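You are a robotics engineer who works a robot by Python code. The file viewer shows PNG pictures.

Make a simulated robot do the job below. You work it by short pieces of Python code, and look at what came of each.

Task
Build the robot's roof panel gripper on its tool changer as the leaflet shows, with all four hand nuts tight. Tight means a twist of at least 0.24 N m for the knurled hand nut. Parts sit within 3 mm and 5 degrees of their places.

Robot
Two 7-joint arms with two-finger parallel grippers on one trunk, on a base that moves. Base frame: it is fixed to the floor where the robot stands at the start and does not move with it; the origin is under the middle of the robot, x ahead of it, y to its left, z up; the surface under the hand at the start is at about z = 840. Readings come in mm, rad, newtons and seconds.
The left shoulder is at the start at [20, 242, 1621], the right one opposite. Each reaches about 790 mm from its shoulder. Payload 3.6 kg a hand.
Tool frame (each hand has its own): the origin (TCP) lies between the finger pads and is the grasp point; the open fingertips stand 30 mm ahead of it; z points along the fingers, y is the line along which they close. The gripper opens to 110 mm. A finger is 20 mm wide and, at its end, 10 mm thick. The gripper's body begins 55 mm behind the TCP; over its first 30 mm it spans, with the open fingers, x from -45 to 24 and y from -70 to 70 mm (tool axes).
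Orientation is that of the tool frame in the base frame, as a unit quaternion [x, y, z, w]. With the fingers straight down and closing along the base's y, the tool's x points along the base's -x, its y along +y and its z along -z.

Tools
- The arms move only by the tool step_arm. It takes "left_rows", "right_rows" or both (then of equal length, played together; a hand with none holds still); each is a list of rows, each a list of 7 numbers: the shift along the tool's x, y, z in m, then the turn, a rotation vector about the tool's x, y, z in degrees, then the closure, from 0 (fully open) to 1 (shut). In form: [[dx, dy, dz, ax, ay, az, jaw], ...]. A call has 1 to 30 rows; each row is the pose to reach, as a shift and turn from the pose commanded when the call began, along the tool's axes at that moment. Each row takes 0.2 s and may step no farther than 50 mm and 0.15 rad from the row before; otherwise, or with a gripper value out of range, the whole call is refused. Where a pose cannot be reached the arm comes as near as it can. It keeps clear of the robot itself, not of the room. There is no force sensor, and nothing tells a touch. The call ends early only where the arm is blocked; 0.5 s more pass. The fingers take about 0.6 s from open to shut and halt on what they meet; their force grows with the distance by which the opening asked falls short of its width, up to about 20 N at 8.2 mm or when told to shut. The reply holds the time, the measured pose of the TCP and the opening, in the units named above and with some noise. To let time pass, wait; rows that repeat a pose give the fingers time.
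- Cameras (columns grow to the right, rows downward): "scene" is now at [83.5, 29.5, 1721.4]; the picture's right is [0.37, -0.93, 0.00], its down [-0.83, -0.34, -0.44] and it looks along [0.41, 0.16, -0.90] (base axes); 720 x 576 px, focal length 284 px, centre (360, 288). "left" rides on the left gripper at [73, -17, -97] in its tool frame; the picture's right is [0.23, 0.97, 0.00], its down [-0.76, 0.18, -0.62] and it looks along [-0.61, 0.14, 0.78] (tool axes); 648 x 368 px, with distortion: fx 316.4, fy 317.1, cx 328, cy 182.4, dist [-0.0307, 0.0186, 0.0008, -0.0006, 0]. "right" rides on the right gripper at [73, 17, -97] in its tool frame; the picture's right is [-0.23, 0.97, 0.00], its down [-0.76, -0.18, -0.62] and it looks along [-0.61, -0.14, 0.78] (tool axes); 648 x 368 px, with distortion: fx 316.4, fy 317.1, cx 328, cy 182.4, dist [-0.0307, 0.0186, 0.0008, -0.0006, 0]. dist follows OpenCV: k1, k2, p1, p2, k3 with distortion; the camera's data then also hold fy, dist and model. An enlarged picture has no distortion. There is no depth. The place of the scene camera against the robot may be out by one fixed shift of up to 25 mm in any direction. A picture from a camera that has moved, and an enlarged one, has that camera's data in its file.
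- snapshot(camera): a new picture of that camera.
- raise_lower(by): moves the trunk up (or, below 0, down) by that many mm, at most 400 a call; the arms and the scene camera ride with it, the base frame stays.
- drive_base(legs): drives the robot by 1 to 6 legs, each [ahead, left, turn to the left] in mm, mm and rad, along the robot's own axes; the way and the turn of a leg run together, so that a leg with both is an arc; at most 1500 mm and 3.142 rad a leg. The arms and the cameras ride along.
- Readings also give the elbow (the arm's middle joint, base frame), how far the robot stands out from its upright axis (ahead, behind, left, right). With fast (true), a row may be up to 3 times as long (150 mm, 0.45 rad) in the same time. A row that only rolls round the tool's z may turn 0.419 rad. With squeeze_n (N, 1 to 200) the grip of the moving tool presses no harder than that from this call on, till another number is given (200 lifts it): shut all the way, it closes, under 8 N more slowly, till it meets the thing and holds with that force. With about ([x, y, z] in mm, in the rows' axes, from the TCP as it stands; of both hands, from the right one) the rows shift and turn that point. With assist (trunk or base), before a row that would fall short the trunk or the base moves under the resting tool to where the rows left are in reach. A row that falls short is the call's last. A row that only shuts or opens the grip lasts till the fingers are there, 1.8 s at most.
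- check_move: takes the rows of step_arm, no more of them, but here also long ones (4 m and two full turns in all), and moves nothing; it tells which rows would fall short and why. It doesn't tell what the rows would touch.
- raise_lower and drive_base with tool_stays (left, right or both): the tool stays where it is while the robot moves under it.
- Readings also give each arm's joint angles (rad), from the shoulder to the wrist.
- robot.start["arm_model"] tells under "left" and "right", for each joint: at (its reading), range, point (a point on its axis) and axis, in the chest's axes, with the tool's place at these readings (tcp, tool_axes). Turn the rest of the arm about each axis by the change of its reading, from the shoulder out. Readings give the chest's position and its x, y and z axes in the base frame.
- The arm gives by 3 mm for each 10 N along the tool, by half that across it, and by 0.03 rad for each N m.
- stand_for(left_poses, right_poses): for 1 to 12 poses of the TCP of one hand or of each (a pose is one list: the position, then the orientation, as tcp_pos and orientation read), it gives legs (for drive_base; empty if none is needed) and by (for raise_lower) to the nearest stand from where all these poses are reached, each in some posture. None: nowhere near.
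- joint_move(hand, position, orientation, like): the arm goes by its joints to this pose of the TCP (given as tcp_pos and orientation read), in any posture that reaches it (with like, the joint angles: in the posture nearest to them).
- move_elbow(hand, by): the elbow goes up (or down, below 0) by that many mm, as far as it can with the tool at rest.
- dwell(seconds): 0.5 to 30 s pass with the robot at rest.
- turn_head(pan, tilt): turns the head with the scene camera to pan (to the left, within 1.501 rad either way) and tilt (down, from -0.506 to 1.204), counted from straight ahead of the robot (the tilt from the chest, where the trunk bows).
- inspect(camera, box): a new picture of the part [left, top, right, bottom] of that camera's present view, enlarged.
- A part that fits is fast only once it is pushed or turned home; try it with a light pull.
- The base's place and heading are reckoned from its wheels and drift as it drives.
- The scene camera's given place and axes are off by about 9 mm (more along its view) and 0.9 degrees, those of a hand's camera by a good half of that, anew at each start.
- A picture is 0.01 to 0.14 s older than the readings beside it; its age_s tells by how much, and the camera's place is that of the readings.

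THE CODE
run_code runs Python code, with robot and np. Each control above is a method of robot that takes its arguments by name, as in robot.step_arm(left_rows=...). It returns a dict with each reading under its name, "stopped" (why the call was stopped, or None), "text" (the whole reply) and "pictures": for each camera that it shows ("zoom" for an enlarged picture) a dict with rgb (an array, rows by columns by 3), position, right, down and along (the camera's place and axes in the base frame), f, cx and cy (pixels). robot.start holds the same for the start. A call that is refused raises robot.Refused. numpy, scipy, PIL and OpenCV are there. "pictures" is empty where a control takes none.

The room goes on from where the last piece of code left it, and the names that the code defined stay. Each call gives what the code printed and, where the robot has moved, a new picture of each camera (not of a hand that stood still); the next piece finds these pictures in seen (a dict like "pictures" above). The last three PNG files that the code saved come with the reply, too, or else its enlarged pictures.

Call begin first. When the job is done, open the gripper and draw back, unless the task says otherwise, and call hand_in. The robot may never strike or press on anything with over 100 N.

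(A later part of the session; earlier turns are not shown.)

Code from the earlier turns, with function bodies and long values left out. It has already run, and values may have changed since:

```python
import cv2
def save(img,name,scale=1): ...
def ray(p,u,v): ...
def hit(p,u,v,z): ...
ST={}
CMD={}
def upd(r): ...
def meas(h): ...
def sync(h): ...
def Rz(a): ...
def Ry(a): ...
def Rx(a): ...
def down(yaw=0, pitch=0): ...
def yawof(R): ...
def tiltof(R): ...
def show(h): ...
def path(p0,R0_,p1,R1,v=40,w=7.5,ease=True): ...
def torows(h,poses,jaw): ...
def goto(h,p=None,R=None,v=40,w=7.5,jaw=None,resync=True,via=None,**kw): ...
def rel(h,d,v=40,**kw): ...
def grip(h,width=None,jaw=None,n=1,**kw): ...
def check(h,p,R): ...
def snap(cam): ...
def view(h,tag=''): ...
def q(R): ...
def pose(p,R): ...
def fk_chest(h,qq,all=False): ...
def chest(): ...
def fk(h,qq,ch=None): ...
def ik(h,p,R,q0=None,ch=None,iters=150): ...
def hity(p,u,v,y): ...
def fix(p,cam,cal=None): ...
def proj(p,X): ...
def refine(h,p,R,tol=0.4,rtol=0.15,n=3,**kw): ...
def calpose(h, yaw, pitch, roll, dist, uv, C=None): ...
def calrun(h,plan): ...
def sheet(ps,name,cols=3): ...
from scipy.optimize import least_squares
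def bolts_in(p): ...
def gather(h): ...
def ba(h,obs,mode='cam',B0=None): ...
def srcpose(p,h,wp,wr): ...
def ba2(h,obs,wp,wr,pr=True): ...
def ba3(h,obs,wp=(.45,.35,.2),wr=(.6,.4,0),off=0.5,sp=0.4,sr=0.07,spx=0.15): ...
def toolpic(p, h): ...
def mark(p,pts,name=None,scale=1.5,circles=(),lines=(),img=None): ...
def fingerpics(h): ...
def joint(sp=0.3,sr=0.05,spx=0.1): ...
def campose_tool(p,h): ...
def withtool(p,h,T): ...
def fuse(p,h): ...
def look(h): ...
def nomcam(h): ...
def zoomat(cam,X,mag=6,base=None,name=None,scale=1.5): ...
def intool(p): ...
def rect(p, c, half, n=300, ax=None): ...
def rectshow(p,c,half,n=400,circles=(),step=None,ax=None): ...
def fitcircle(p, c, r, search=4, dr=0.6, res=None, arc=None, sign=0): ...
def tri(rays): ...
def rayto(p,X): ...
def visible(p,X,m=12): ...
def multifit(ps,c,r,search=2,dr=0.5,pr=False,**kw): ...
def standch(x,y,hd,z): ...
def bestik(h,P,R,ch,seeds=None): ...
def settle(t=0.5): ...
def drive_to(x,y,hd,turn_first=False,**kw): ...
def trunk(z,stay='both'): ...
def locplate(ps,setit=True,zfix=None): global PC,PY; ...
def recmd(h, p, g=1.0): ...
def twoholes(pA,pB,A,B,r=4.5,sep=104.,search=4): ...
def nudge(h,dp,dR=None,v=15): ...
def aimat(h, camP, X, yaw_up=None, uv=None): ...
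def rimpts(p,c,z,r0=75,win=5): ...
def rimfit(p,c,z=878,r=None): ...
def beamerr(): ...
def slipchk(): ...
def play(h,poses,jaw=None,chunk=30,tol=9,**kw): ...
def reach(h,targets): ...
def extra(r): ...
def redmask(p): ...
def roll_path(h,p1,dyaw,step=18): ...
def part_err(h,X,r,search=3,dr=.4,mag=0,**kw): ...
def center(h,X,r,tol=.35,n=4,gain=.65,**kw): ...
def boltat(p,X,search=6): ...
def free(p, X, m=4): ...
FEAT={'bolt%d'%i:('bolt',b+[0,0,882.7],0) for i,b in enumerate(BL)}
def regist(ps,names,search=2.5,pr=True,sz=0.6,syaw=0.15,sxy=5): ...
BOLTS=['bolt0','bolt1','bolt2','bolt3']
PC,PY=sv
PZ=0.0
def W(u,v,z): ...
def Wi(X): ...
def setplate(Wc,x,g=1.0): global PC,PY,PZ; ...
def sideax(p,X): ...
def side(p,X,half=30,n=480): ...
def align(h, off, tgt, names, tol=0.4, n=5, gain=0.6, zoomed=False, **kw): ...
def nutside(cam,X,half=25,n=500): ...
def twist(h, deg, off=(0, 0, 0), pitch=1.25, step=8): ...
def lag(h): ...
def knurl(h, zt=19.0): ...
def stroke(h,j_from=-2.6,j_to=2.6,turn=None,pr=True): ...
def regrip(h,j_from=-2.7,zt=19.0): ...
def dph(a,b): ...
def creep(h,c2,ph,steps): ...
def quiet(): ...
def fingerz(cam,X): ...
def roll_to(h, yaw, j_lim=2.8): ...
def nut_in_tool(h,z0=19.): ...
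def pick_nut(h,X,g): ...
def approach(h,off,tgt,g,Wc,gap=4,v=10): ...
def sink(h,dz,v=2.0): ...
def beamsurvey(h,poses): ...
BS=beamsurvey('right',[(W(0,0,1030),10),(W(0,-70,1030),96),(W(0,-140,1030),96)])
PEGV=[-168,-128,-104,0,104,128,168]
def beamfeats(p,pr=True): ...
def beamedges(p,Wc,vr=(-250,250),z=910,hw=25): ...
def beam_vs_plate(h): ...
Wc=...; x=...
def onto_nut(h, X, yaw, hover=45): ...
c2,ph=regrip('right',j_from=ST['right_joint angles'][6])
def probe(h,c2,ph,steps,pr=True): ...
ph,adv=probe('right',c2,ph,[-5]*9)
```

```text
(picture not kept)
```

```python
lg=[]
for i in range(8):
    twist('right',-12,c2); lg.append(lag('right'))
print(np.round(lg,2),knurl('right')[2])
grip('right',50); rel('right',[0,0,70],v=20); grip('right',76)
roll_to('right',PY+90)
goto('right',W(0,-194,985),down(PY+90),resync=False); settle(); g=look('right'); recmd('right',g,.7)
beamedges(g,W)
goto('right',W(0.3,-194,918),down(PY+90),resync=False,v=15); settle(); g=look('right'); show('right')
u0,yw=beamedges(g,W); print('tool',Wi(g['T'][0]+g['T'][1]@[0,0,20]),'beam u at tool',u0+np.radians(yw)*194)
```

```text
[-0.56 -0.33 -0.22 -0.39 -0.03 -0.13  0.15  0.05] 9.872927710000102
beam: u0 1.50 yaw 0.346 deg halfwidth 25.37 n 104 res 0.05 v -247..-88
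right pos [389.9  29.7 915.9] yaw 96.08 zax [0.001, -0.001, -1.0] w 76.2 q [0.885, 0.862, -1.473, 2.166, 1.442, -1.747, 0.283] t 391.4 stop None
beam: u0 1.39 yaw 0.298 deg halfwidth 25.58 n 62 res 0.03 v -250..-157
tool [  -0.16 -193.25  896.61] beam u at tool 2.402536586706625
at 391 s; pictures: scene, right, 636_zoom.png
```

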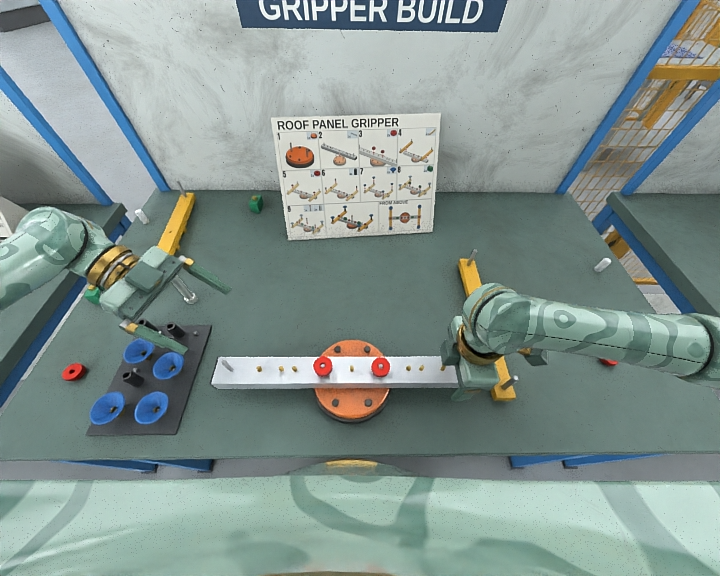

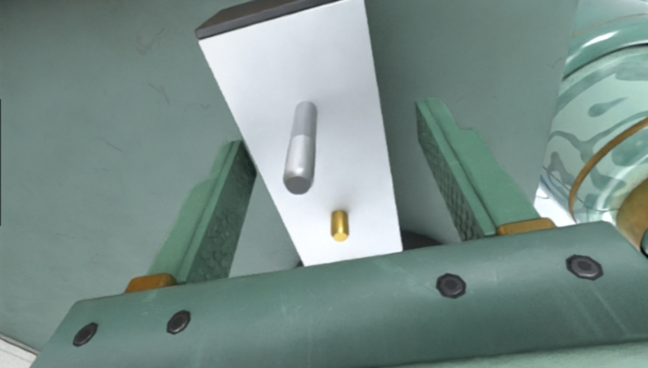

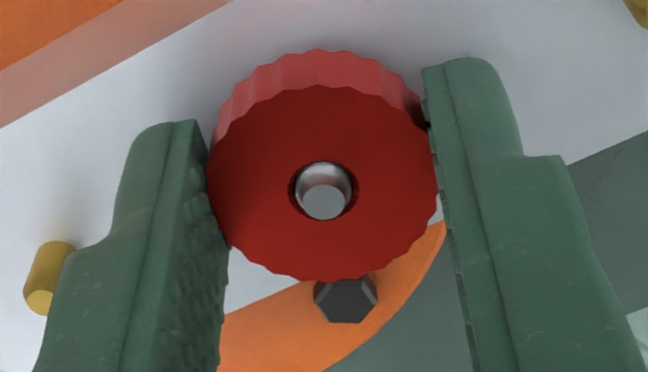

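```python
def beam_in_tool():
    g=look('right'); u0,yw=beamedges(g,W); d=u0+np.radians(yw)*194-Wi(g['T'][0]+g['T'][1]@[0,0,20])[0]; print('beam minus tool %.2f'%d); return d
d=2.56
for i in range(4):
    if abs(d-1.35)<.3: break
    nudge('right',Rz(PY)@[(d-1.35)*.7,0,0]); settle(); d=beam_in_tool()
grip('right',58); grip('right',jaw=1.0,squeeze_n=6); settle(); print(ST['right_gripper_width']); beam_in_tool()
grip('right',70,squeeze_n=200); settle(); beam_in_tool()
rel('right',[0,0,80],v=20); grip('right',110)
goto('right',W(-14,-50,1050),down(PY+90),resync=False); settle(); r_,Wc,x=beam_vs_plate('right')
```

```text
beam: u0 0.06 yaw 0.355 deg halfwidth 25.21 n 61 res 0.03 v -247..-157
beam minus tool 0.93
beam: u0 0.36 yaw 0.330 deg halfwidth 25.33 n 60 res 0.04 v -247..-160
beam minus tool 1.77
beam: u0 0.88 yaw 0.328 deg halfwidth 25.13 n 60 res 0.04 v -247..-160
beam minus tool 1.23
50.3
beam: u0 0.74 yaw -0.006 deg halfwidth 25.10 n 60 res 0.06 v -250..-160
beam minus tool 0.10
beam: u0 0.68 yaw 0.006 deg halfwidth 25.11 n 60 res 0.04 v -250..-160
beam minus tool -0.21
regist [ 0.92  0.28 -0.15 -0.03] {'bolt0': 0.11, 'bolt1': 0.14, 'bolt2': 0.2, 'bolt3': 0.24}
beam: u0 -0.26 yaw 0.066 deg halfwidth 25.67 n 143 res 0.08 v -94..131
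at 402 s; pictures: scene, right
```

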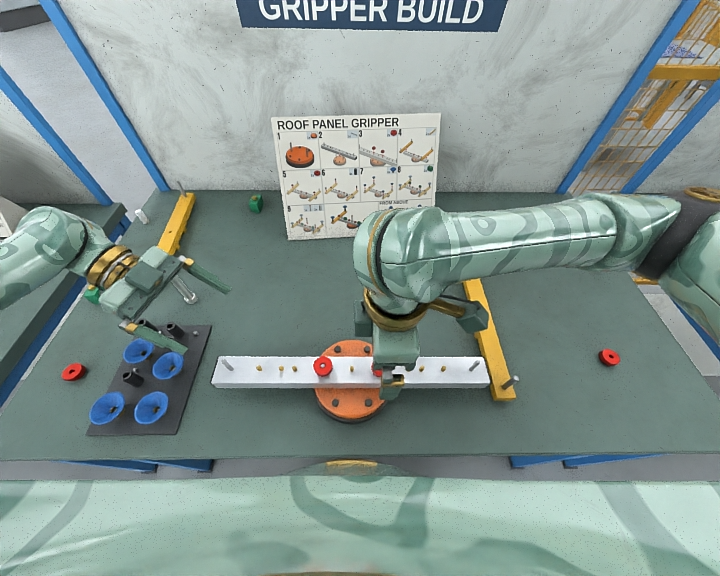

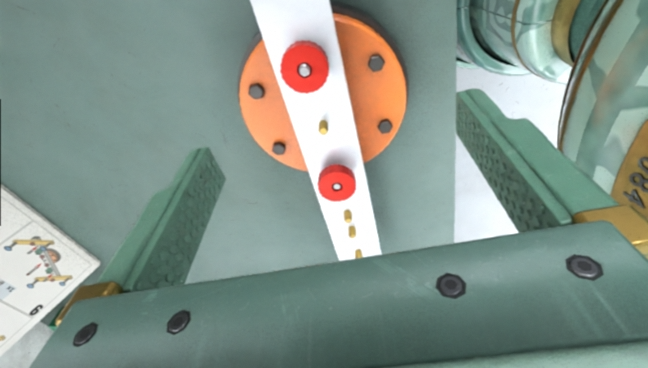

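```python
setplate(Wc,x,.5)
def finish(h,c2,ph,blocks=8):
    n=0
    for i in range(blocks):
        if ST[h+'_joint angles'][6]>2.3: c2,ph=regrip(h,j_from=-1.0)
        ph,adv=probe(h,c2,ph,[6]*5); n=n+1 if adv<3 else 0
        if n>=2: return True
    return False
onto_nut('right',W(0.1,-52,928),150)
c2,ph=regrip('right',j_from=-1.2)
twist('right',90,c2); ph=knurl('right')[2]; print('lag',lag('right'))
print('tight',finish('right',c2,ph)); quiet()
```

```text
PC [370.04 222.28   0.  ] PY 6.19 PZ -1.25
part [376.94 170.52 926.75] r 16.67 sc 12.6 tool [376.52 171.28 991.15] err [ 0.46 -0.61] in tool [ 0.7   0.3  64.41]
regrip [ 0.24 -0.25 18.31] phase 12.8 lag 0.04 w 32.5
lag 0.5407646131654453
advance [5.1 5.4 5.5 5.6 6. ] sum 27.6 
 lag [0.37 0.8  0.79 0.87 0.63] phase 6.1 J7 0.881
advance [ 5.6  1.7  0.3 -0.2  0.4] sum 7.8 
 lag [0.86 0.58 0.47 0.3  0.14] phase 13.9 J7 1.422
advance [-0.   3.1  1.5  0.4 -1.2] sum 3.8 
 lag [0.4  0.96 0.4  0.63 0.16] phase 2.6 J7 1.93
advance [ 0.6  0.4  2.9  0.6 -0.5] sum 3.9 
 lag [-0.03  0.89  0.68  0.71  0.53] phase 6.5 J7 2.461
regrip [ 0.59  0.04 18.74] phase 9.8 lag -0.04 w 32.1
advance [ 2.  -0.1 -0.7  0.8 -0.6] sum 1.4 
 lag [0.66 0.7  0.4  0.42 0.18] phase 11.3 J7 -0.471
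advance [ 1.2  0.2  0.3  0.5 -0.3] sum 1.9 
 lag [0.6  0.59 0.39 0.23 0.27] phase 13.2 J7 0.044
tight True
at 437 s; pictures: scene, right, a.png
```

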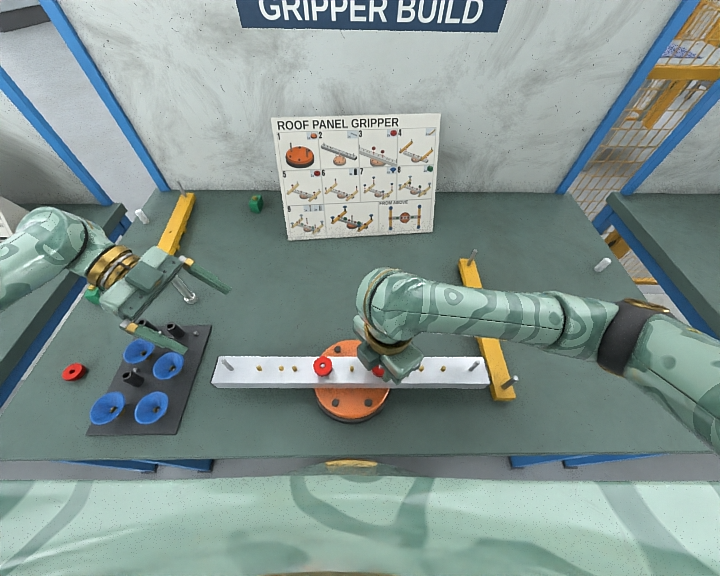

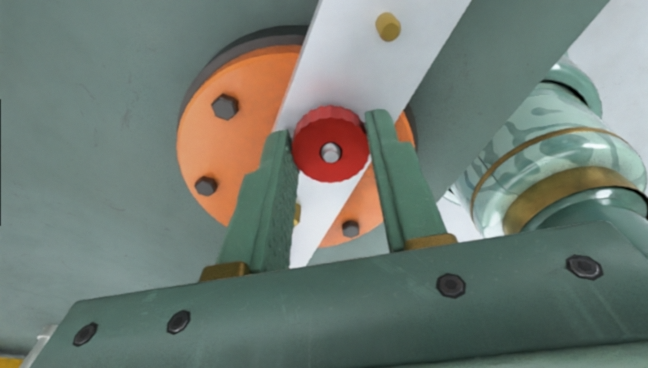

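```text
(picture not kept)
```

```python
grip('right',50); rel('right',[0,0,45],v=20)
onto_nut('right',W(0.1,52,932),200)
def rundown(h,n,deg=290):
    for i in range(n):
        c2,ph=regrip(h,j_from=-2.6 if h=='right' else -2.6)
        twist(h,deg,c2); p2=knurl(h)[2]; print('  stroke',deg,'lag %.2f phase %.1f'%(lag(h),p2),'J7',ST[h+'_joint angles'][6],'z',meas(h)[0][2])
    return c2,p2
c2,ph=rundown('right',4)
b,im2=nutside('left',W(0,52,930)); print(b); sheet([im2],'a.png',1)
```

```text
part [364.37 273.39 930.75] r 16.56 sc 11.4 tool [362.24 275.07 995.16] err [ 2.36 -1.76] in tool [ 1.61  2.46 64.41]
regrip [ 0.02 -0.37 18.95] phase 4.5 lag 0.12 w 33.1
  stroke 290 lag -0.24 phase 4.3 J7 2.452 z 949.2
regrip [ 0.57  0.22 18.52] phase 8.9 lag 0.01 w 32.3
  stroke 290 lag -0.33 phase 8.2 J7 2.459 z 948.5
regrip [-0.56 -0.28 18.74] phase 13.3 lag -0.14 w 32.7
  stroke 290 lag 0.10 phase 13.8 J7 2.463 z 946.7
regrip [ 0.02  0.13 18.95] phase 3.7 lag 0.10 w 33.0
  stroke 290 lag 0.01 phase 3.0 J7 2.464 z 946.0
907.1999999999999
at 500 s; pictures: scene, right, a.png
```

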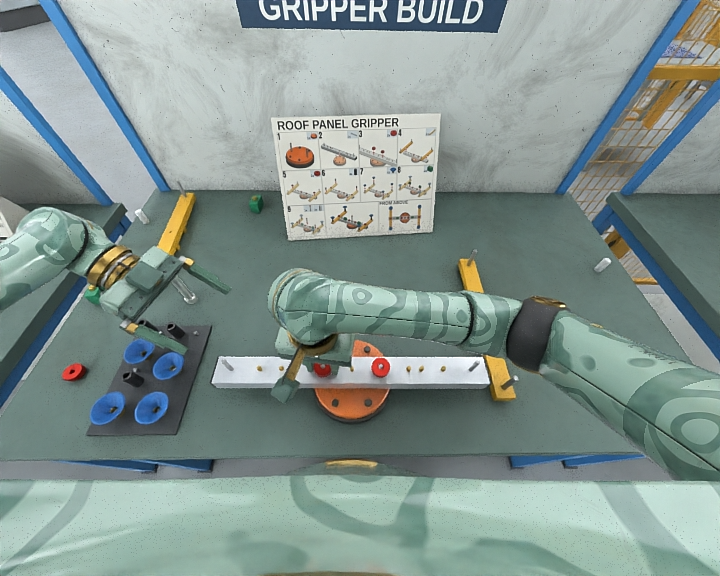

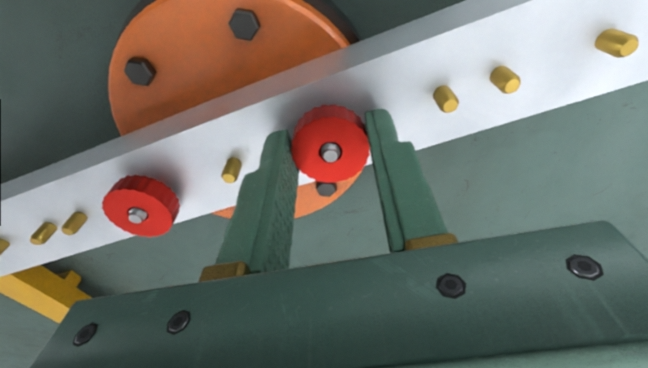

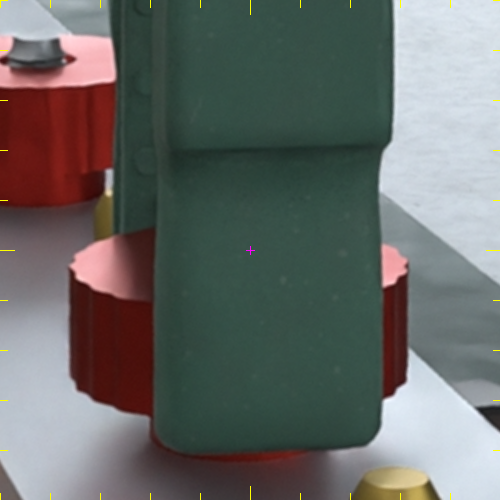

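```python
c2,ph=regrip('right',j_from=-2.2)
print('tight',finish('right',c2,ph,10)); quiet()
```

```text
regrip [-0.11 -0.27 18.95] phase 0.6 lag -0.08 w 32.9
advance [5.9 6.  4.4 1.  6.3] sum 23.6 
 lag [0.07 0.44 0.04 0.48 0.16] phase 9.2 J7 -1.677
advance [5.5 6.1 5.9 5.5 5.5] sum 28.4 
 lag [0.27 0.52 0.5  0.73 0.56] phase 7.6 J7 -1.159
advance [5.9 5.6 5.1 5.7 5.5] sum 27.9 
 lag [0.5  0.46 0.82 0.73 0.78] phase 5.4 J7 -0.644
advance [ 5.5  5.5  0.  -0.1  0.2] sum 11.2 
 lag [1.15 0.93 0.31 0.2  0.28] phase 1.6 J7 -0.112
advance [-0.6  1.1  0.5  0.4 -0. ] sum 1.4 
 lag [-0.03  0.57  0.42  0.73  0.36] phase 3.0 J7 0.415
advance [-0.4  0.9  0.9  0.3 -0. ] sum 1.7 
 lag [0.16 0.92 0.49 0.64 0.16] phase 4.7 J7 0.937
tight True
at 524 s; pictures: scene, right, a.png
```

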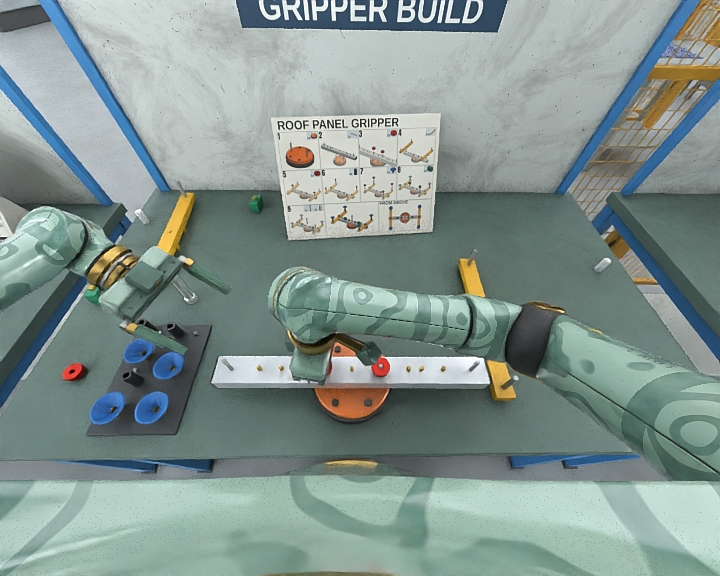

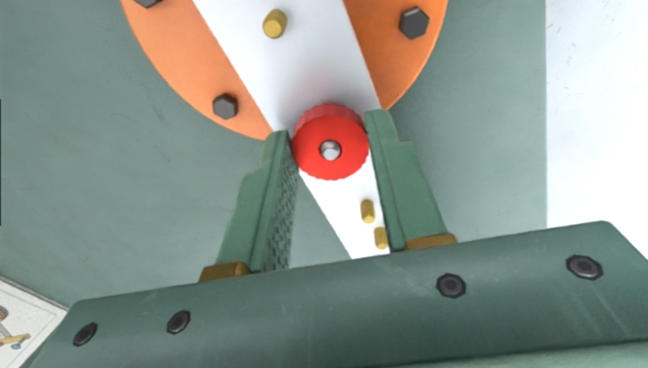

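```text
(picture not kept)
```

```python
grip('right',50); rel('right',[0,0,70],v=20); grip('right',110)
roll_to('right',PY+90)
goto('right',W(-14,-50,1050),down(PY+90),resync=False); settle(); r_,Wc,x=beam_vs_plate('right'); setplate(Wc,x,.5)
CA=[]
for P,yw in[([560,-70,1030],100),([530,-45,1000],10),([640,-30,1010],10)]:
    goto('right',P,down(yw),resync=False); settle(); CA.append(look('right'))
sheet(CA,'a.png',2)
```

```text
regist [-0.43 -0.15 -0.3  -0.06] {'bolt0': 0.09, 'bolt1': 0.08, 'bolt2': 0.15, 'bolt3': 0.21}
beam: u0 -0.32 yaw 0.001 deg halfwidth 25.56 n 146 res 0.08 v -97..125
PC [369.83 222.2    0.  ] PY 6.16 PZ -1.41
at 538 s; pictures: scene, right, a.png
```

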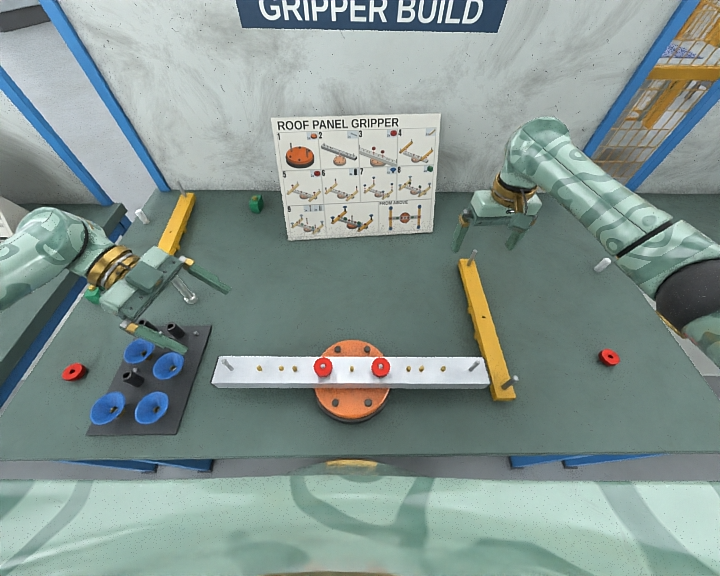

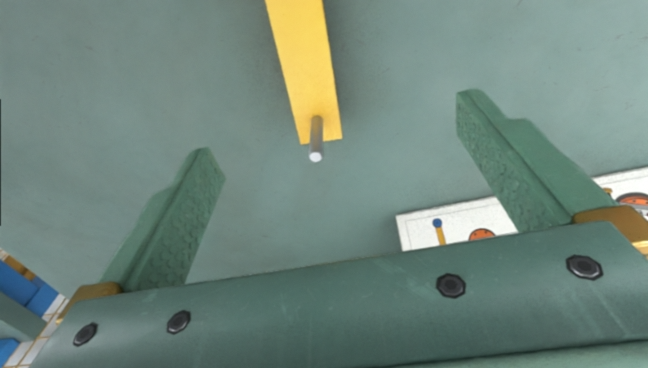

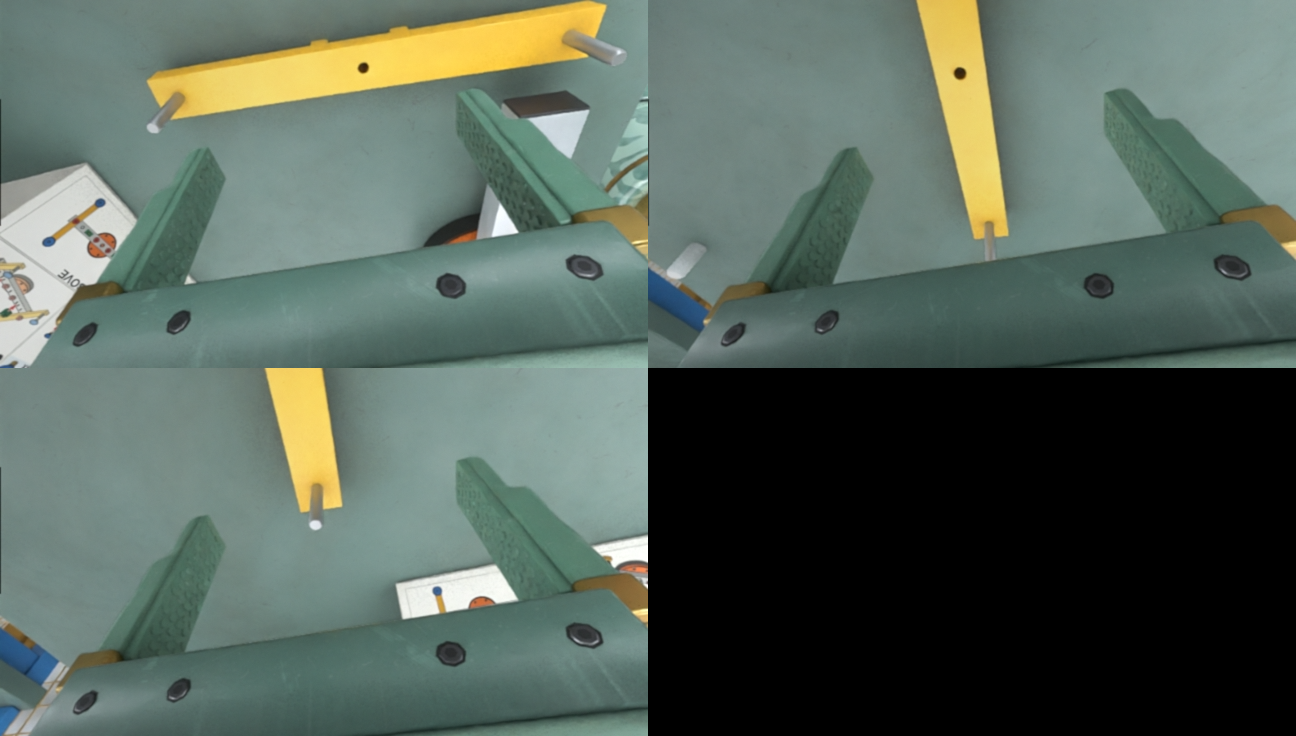

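```python
Hc,e=tri([ray(CA[0],363.5,68),ray(CA[1],312.5,73.5)]); print('hole',Hc,e)
Hc=multifit(CA[:2],Hc,4.5,search=3,dr=1,pr=True,sign=1)
T1,e=tri([ray(CA[0],153,128),ray(CA[2],316.5,157)]); print('far stud tip',T1,e,T1-Hc)
T1=multifit([CA[0],CA[2]],T1,3.8,search=2,dr=1,pr=True)
print('near stud tip',hit(CA[0],619,57,T1[2])-Hc)
zt=Hc[2]
for nm,p,uv in[('far c1',CA[2],(301,145)),('far c2',CA[2],(342,139)),('edge',CA[2],(266,0)),('edge',CA[2],(325,0)),('e',CA[1],(268,0)),('e',CA[1],(329,0)),('near',CA[0],(587,58)),('near',CA[0],(606,11)),('far',CA[0],(155,79))]: print(nm,hit(p,*uv,zt)-Hc)
goto('right',[Hc[0]+20,Hc[1]-10,985],down(100,38),resync=False,via=[([580,-70,1020],down(100))]); settle(); show('right')
zs=zoomat('right',Hc,2.5); save(zs['rgb'][::-1,::-1],'b.png',1.5)
```

```text
hole [535.01 -56.65 874.05] [0.29 0.29]
fit [535.02 -56.87 874.25] r 4.199999999999999 n 2 2 res 0.2306316474799726
far stud tip [690.65 -40.29 922.49] [0.73 0.73] [155.63  16.58  48.24]
fit [689.64 -40.85 924.37] r 4.000483091787439 n 2 2 res 0.5607741284449486
near stud tip [-153.65  -15.77   50.11]
far c1 [176.28   0.64   0.  ]
far c2 [172.47  35.82   0.  ]
edge [65.91 -9.78  0.  ]
edge [68.16 28.04  0.  ]
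e [-46.93 -22.75   0.  ]
e [-44.7   14.54   0.  ]
near [-174.05    1.7     0.  ]
near [-172.33  -30.88    0.  ]
far [166.8   -1.86   0.  ]
right pos [556.5 -66.2 984.2] yaw 100.13 zax [-0.109, 0.606, -0.788] w 109.8 q [0.574, 0.77, -0.41, 1.422, 2.149, -1.943, -0.784] t 542.5 stop None
at 542 s; pictures: scene, right, b.png
```

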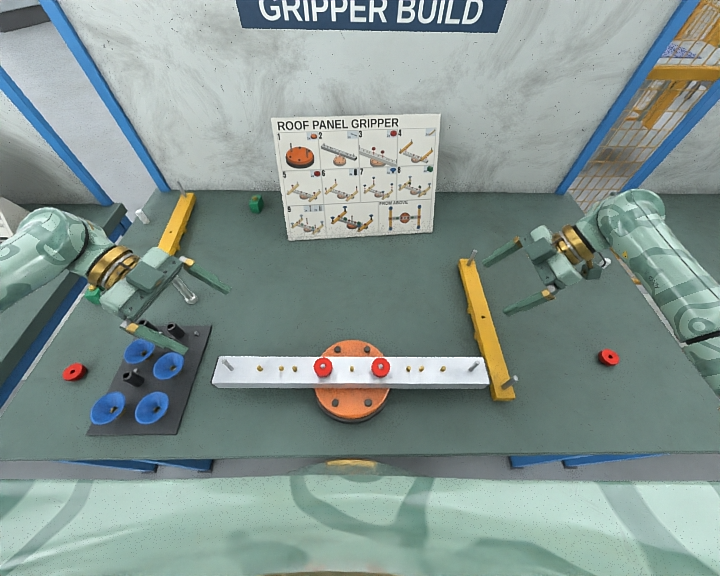

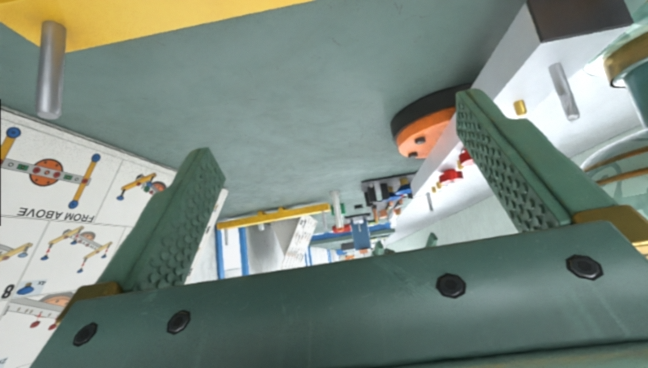

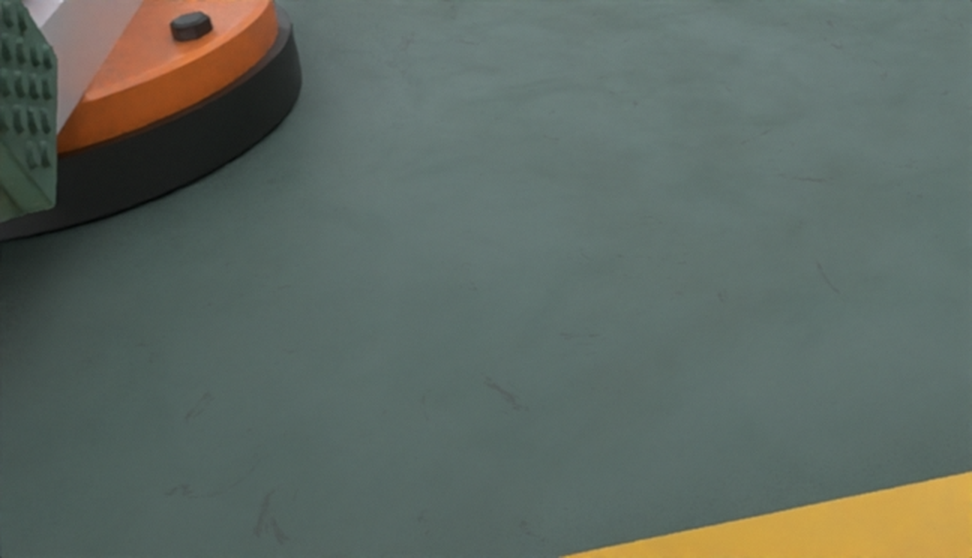

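```python
goto('right',[Hc[0]+15,Hc[1]-135,945],down(100,38),resync=False,via=[([Hc[0]+15,Hc[1]-135,985],None)]); settle(); show('right')
ay=5.9
ex=Rz(ay)@[1,0,0]; ey=Rz(ay)@[0,1,0]
zs=zoomat('right',Hc-ey*18-[0,0,15],3)
save(rectshow(zs,Hc-ey*18-[0,0,15],50,800,ax=(np.array([0,0,1.]),-ex))[200:600],'b.png')
```

```text
right pos [ 549.8 -190.6  942.6] yaw 100.29 zax [-0.11, 0.606, -0.788] w 109.8 q [0.565, 0.833, -0.314, 1.049, 2.21, -2.063, -1.129] t 544.6 stop None
at 545 s; pictures: scene, right, b.png
```

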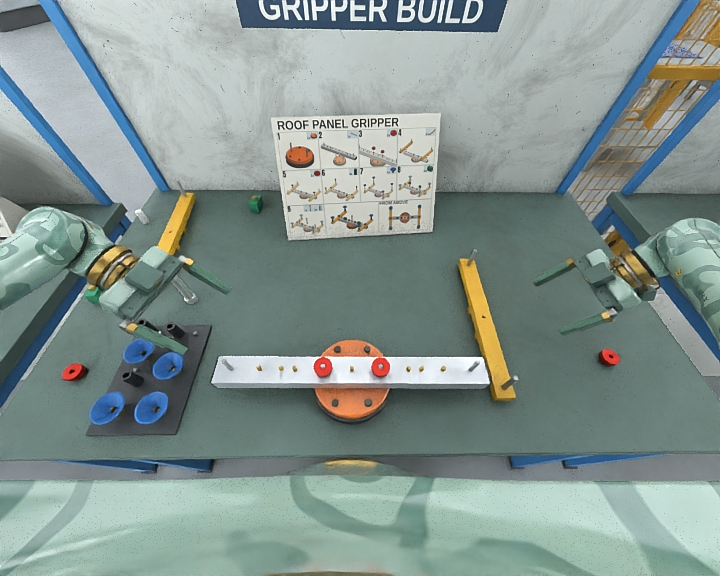

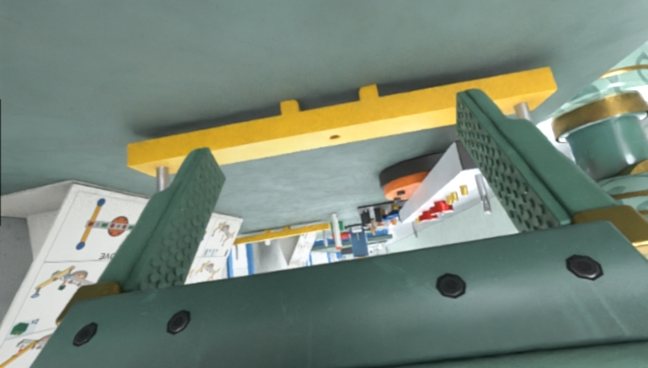

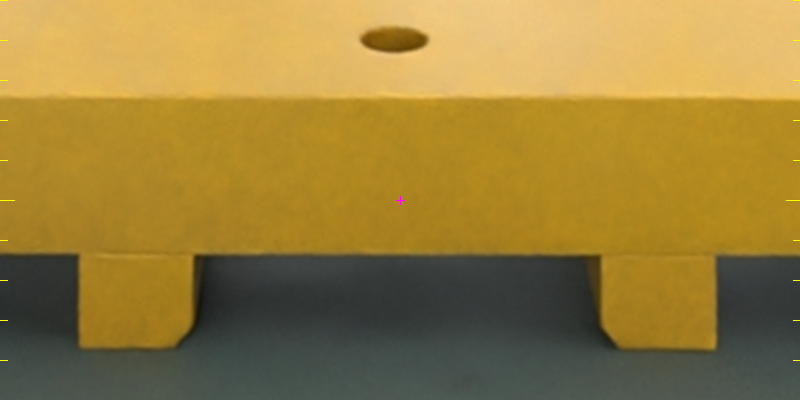

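```python
def yellowedges(p,c,yaw,hw=18,lr=(-170,170)):
    # direction and centre line of a yellow bar's top face through c
    ex=Rz(yaw)@[1,0,0]; ey=Rz(yaw)@[0,1,0]; im=p['rgb'].astype(np.float32); im=cv2.GaussianBlur(im[...,0],(0,0),.7); A=[];b=[]
    for l in np.arange(*lr,3.):
        for sg in(1,-1):
            X=c+ex*l+ey*sg*hw
            if not free(p,X,6) or abs((p['position']-c)@ey)>hw and np.sign((p['position']-c)@ey)==sg: continue
            uv=proj(p,np.array([X-ey*sg*4,X+ey*sg*4])); uv=np.linspace(uv[0],uv[1],81)-.5
            s=cv2.remap(im,uv[None,:,0].astype(np.float32),uv[None,:,1].astype(np.float32),cv2.INTER_LINEAR)[0]
            col=cv2.remap(p['rgb'],uv[None,:,0].astype(np.float32),uv[None,:,1].astype(np.float32),cv2.INTER_LINEAR)[0].astype(float)
            s=col[:,0]-col[:,2]; hi,lo=s[:12].mean(),s[-12:].mean()
            if hi-lo<60 or lo>30: continue
            A.append([1,l,sg]); b.append(sg*(hw-4.05+np.clip((s-lo)/(hi-lo),0,1).sum()*.1))
    A=np.array(A); b=np.array(b)
    s=least_squares(lambda x:np.r_[A@x-b,(x[2]-hw)*.3],[0,0,hw],loss='cauchy',f_scale=.1)
    print('bar: side offset %.2f yaw %.3f halfwidth %.2f n %d res %.2f l %d..%d'%(s.x[0],yaw+np.degrees(s.x[1]),s.x[2],len(b),np.median(np.abs(s.fun)),A[:,1].min(),A[:,1].max()))
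    return s.x[0],yaw+np.degrees(s.x[1])
goto('right',[Hc[0]+5,Hc[1],975],down(6),resync=False,via=[([Hc[0]+15,Hc[1]-130,1000],down(80,20)),([Hc[0]+5,Hc[1]-30,1000],down(20))]); grip('right',60); settle(); show('right')
Hc[2]=872+PZ
e,Hc,g=part_err('right',Hc,4.5,search=5,dr=.5,sign=1); o,ay=yellowedges(g,Hc,5.9)
recmd('right',g,.7)
goto('right',[Hc[0],Hc[1],Hc[2]+12.5],down(ay),resync=False,v=14); settle(); show('right')
e,Hc,g=part_err('right',Hc,4.5,search=3,dr=.5,sign=1); o,ay=yellowedges(g,Hc,ay)
```

```text
right pos [541.  -55.9 973. ] yaw 5.85 zax [0.002, 0.002, -1.0] w 60.3 q [0.766, 0.82, -0.843, 1.751, 1.733, -2.066, 1.384] t 549.9 stop None
part [536.1  -55.65 870.59] r 4.31 sc 10.0 tool [540.63 -56.   973.28] err [-4.79  0.15] in tool [  4.75   0.64 102.68]
bar: side offset -0.01 yaw 5.634 halfwidth 18.42 n 123 res 0.10 l -41..145
right pos [537.4 -56.  883.1] yaw 5.96 zax [0.002, 0.002, -1.0] w 60.3 q [0.607, 0.721, -0.82, 1.583, 1.452, -1.84, 1.171] t 552.4 stop None
part [537.35 -56.63 870.59] r 4.50 sc 9.7 tool [536.86 -55.63 882.94] err [ 0.46 -1.02] in tool [-0.35 -1.06 12.35]
bar: side offset -0.04 yaw 5.644 halfwidth 18.17 n 67 res 0.05 l -62..40
at 552 s; pictures: scene, right
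```

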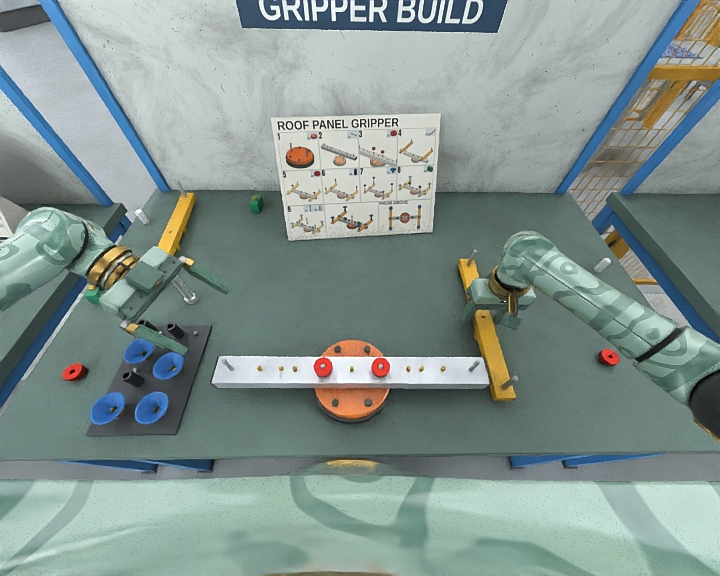

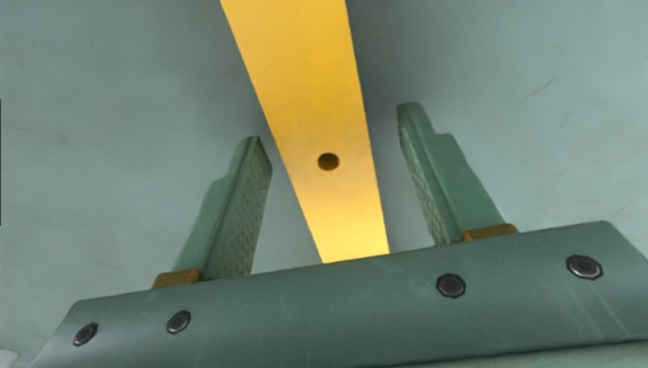

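```python
def bar_in_hand(h,z0=12.0):
    g=zoomat(h,meas(h)[0]+meas(h)[1]@[10,0,z0],2.2); t=intool(g)
    out={}
    for zz in(z0,):
        c,r,sc=fitcircle(t,[0,0,zz],4.5,3,.5,sign=1)
        im=t['rgb'].astype(np.float32); f=im[...,0]-im[...,2]; A=[];b=[]
        for x in np.r_[np.arange(-45,-12,2.),np.arange(22,60,2.)]:
            for sg in(1,-1):
                uv=proj(t,np.array([[x,sg*15,zz],[x,sg*21,zz]]))
                if uv.min()<3 or uv[:,0].max()>645 or uv[:,1].max()>im.shape[0]-3 or not free(t,[x,sg*18,zz],6): continue
                uv=np.linspace(uv[0],uv[1],61)-.5; s=cv2.remap(f,uv[None,:,0].astype(np.float32),uv[None,:,1].astype(np.float32),cv2.INTER_LINEAR)[0]
                hi,lo=s[:10].mean(),s[-10:].mean()
                if hi-lo<50: continue
                A.append([1,x,sg]); b.append(sg*(14.95+np.clip((s-lo)/(hi-lo),0,1).sum()*.1))
        A=np.array(A); s=least_squares(lambda x:A@x-np.array(b),[0,0,18],loss='cauchy',f_scale=.05)
        cz=t['position'][2]; k=cz+(zz-cz)*18/s.x[2]; c2=hit(t,*proj(t,c),k)
        print('hole',c,'r %.2f'%r,'edges y0 %.2f angle %.3f hw %.2f n %d x %d..%d'%(s.x[0],np.degrees(s.x[1]),s.x[2],len(b),A[:,1].min(),A[:,1].max()),'-> top',c2)
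    return c2,np.degrees(s.x[1])
nudge('right',[0.3,-0.6,0],Rz(-.2)); grip('right',42); grip('right',jaw=1.0); print(ST['right_gripper_width'])
bar_in_hand('right')
rel('right',[0,0,30],v=8); settle(); cb,ab=bar_in_hand('right')
zl=zoomat('left',Hc+[0,0,30],2.2); save(zl['rgb'][::-1,::-1],'a.png',1.5)
```

```text
35.7
hole [ 0.88 -0.12 12.  ] r 4.58 edges y0 -0.07 angle -0.206 hw 18.13 n 47 x -41..46 -> top [ 1.38 -0.01 11.26]
hole [ 0.92 -0.08 12.  ] r 4.55 edges y0 -0.09 angle -0.196 hw 18.10 n 47 x -41..46 -> top [ 1.32  0.   11.4 ]
at 556 s; pictures: scene, right, a.png
```

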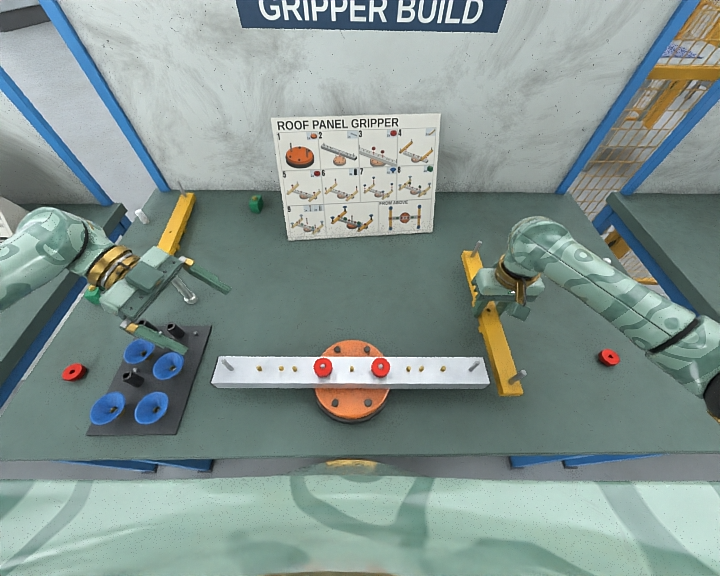

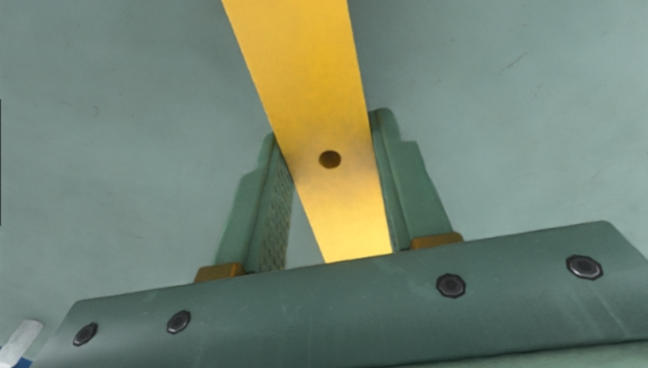

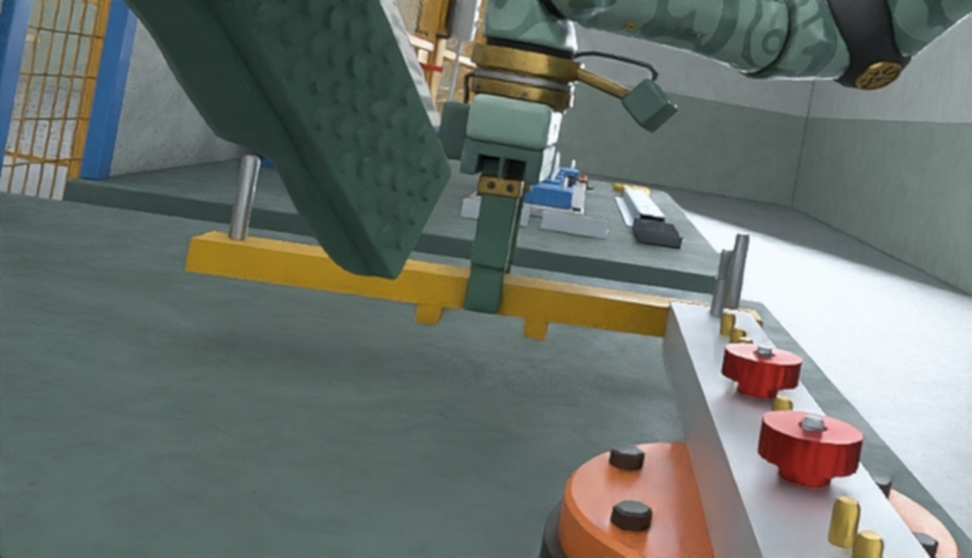

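```python
for v in PEGV: FEAT['p%d'%v]=('circ',np.array([-0.3,v,922.]),2.8)
FEAT['eL']=('circ',np.array([-0.3,220,950.5]),2.9); FEAT['eR']=('circ',np.array([-0.3,-220,950.5]),2.9)
P,R,yp=aimat('left',W(35,120,1010),W(0,-220,945),uv=(318,110)); print(reach('left',[(P,R)]))
goto('left',P,R,resync=False)
Rc_=down(PY-0.2)
goto('right',[CMD['right'][0][0],CMD['right'][0][1],1012],Rc_,resync=False,v=15)
goto('right',W(0,-262,1010),Rc_,resync=False,v=18); settle(); show('right')
g=look('right'); Wc,x=regist(g,['eR','p-168','p-128','p-104'],sz=1.5,search=3.5)
zz=[zoomat('right',W(*FEAT[k][1]),6) for k in('eR','p-168','p-128')]
for k,z in zip(('eR','p-168','p-128'),zz): print(k,Wi(fitcircle(z,Wc(*FEAT[k][1]),2.85,2,.3)[0]))
sheet([rectshow(z,Wc(*FEAT[k][1]),10,250) for k,z in zip(('eR','p-168','p-128'),zz)],'a.png')
```

```text
every row is in reach
right pos [ 399.9  -40.6 1008.3] yaw 5.96 zax [0.002, 0.002, -1.0] w 35.8 q [0.644, 1.072, -0.897, 2.354, 1.815, -2.086, 1.806] t 562.8 stop None
regist [ 0.64 -0.83  2.47 -0.21] {'eR': 0.16, 'p-168': 0.11, 'p-128': 0.1, 'p-104': 0.08}
eR [  -0.06 -220.91  952.97]
p-168 [   0.35 -168.82  924.47]
p-128 [   0.42 -128.82  924.47]
at 563 s; pictures: scene, right, left, a.png
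```

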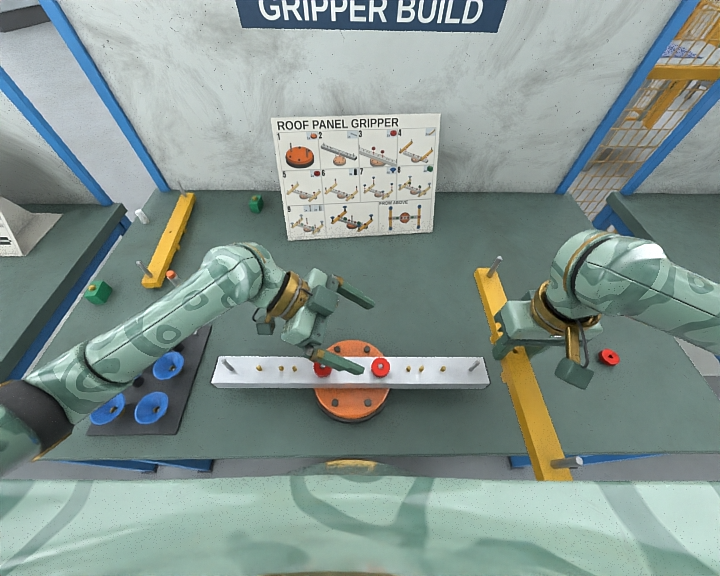

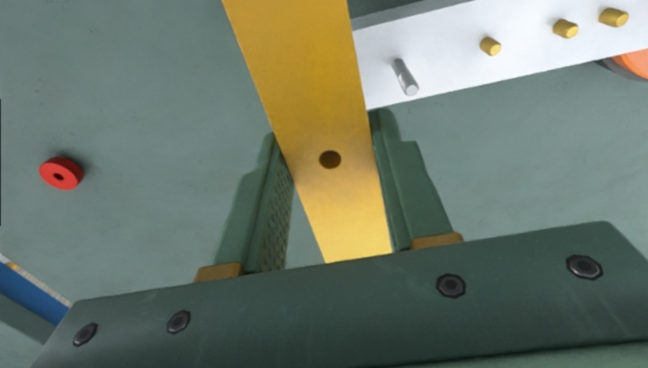

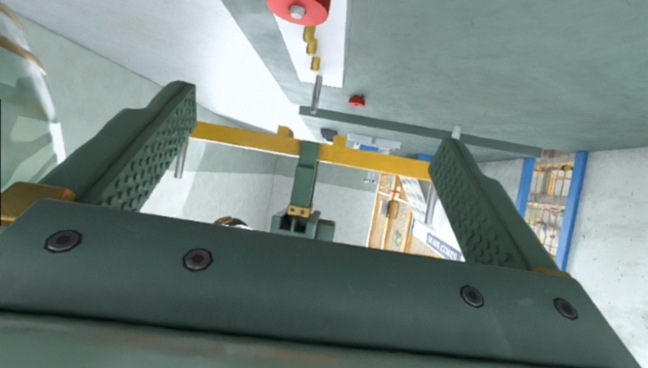

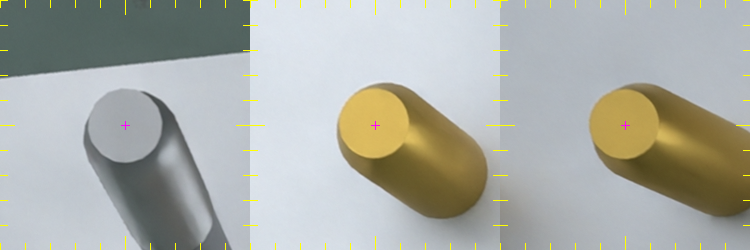

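```python
setplate(Wc,x*[1,1,1,0],.7)
OFFB=np.array([1.2,-0.05,31.6])
g=look('right'); Wc,x=regist(g,['eR','p-168','p-128','p-104'],sz=1.5)
approach('right',OFFB,(-0.3,-220,950.5),g,Wc,gap=5)
e,g,Wc=align('right',OFFB,(-0.3,-220,950.5),['p-168','p-128','p-104'],syaw=.3)
print('bar yaw vs beam',yawof(g['T'][1])+0.2-np.degrees(np.arctan2(*(Wc(1,0,0)-Wc(0,0,0))[[1,0]])))
zl=zoomat('left',W(0,-220,940),4); save(side(zl,W(0,-220,940),45,720),'a.png')
```

```text
PC [370.67 221.66   0.  ] PY 6.16 PZ 0.32
regist [-0.19 -0.28  0.71 -0.2 ] {'eR': 0.15, 'p-168': 0.12, 'p-128': 0.15, 'p-104': 0.1}
regist [-0.37 -0.89  0.19 -0.04] {'p-168': 0.0, 'p-128': 0.03, 'p-104': 0.03}
err uvz [ 2.18 -0.41 -4.81] tilt [1.39 1.39]
regist [-0.46  0.09 -0.05 -0.02] {'p-168': 0.02, 'p-128': 0.05, 'p-104': 0.03}
err uvz [ 0.66 -0.25 -5.15] tilt [2.12 1.19]
regist [-0.6  -0.04  0.2   0.08] {'p-168': 0.05, 'p-128': 0.1, 'p-104': 0.05}
err uvz [ 0.26 -0.22 -5.15] tilt [2.12 1.19]
bar yaw vs beam -0.03121763555192203
at 568 s; pictures: scene, right, a.png
```

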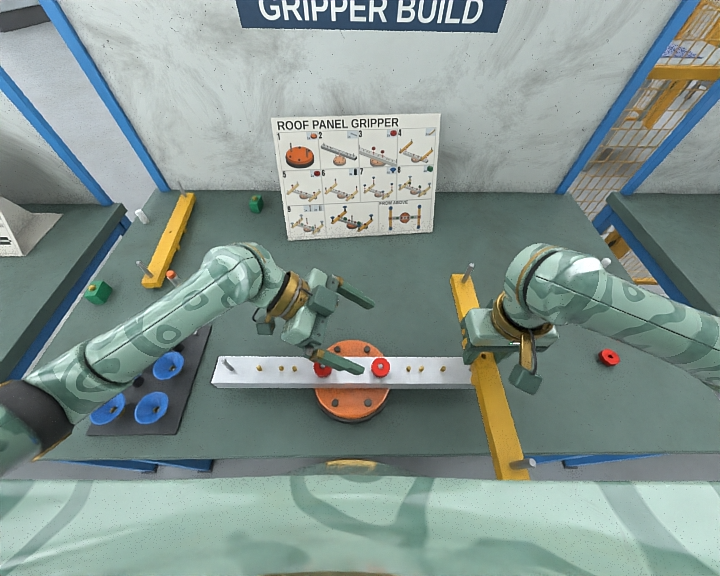

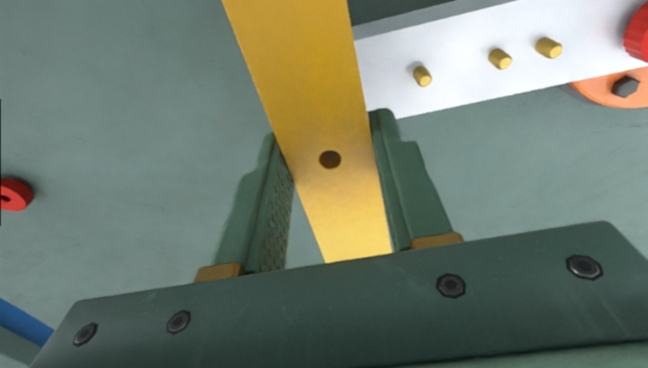

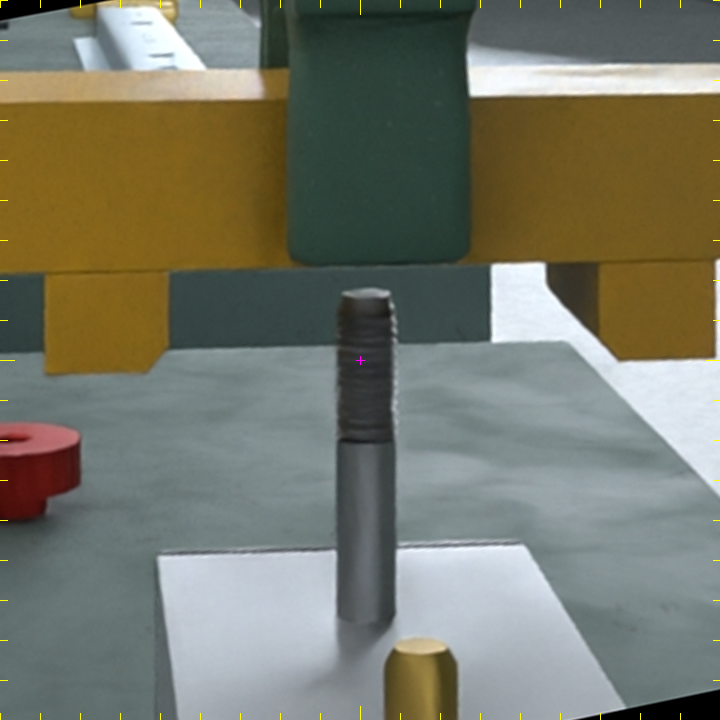

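```python
d=sink('right',12,2.5); assert d>9.5
d=sink('right',19,4); assert d>16
g=look('right'); Wc,x=regist(g,['p-168','p-128','p-104'],sz=1.5,syaw=.5); print('bottom',Wi(g['T'][0]+g['T'][1]@OFFB),Rz(-PY)@(Wc(-.3,-220,910)-g['T'][0]-g['T'][1]@OFFB))
print('bar yaw vs beam',yawof(g['T'][1])+0.2-np.degrees(np.arctan2(*(Wc(1,0,0)-Wc(0,0,0))[[1,0]])))
bar_in_hand('right')
zl=zoomat('left',W(0,-220,925),4); save(side(zl,W(0,-220,925),45,720)[150:600],'a.png')
```

```text
asked 12.0 got 11.2 cmd-meas [0.63 0.34 0.02]
asked 19.0 got 18.5 cmd-meas [-1.37  0.74 -0.48]
regist [ 0.19  0.4   0.39 -0.03] {'p-168': 0.0, 'p-128': 0.02, 'p-104': 0.02}
bottom [   0.61 -219.19  925.34] [ -0.73  -0.44 -14.95]
bar yaw vs beam 0.0483243668246196
hole [ 0.93 -0.3  12.  ] r 4.88 edges y0 -0.08 angle -0.179 hw 18.08 n 47 x -41..46 -> top [ 1.25 -0.23 11.53]
at 572 s; pictures: scene, right, a.png
```

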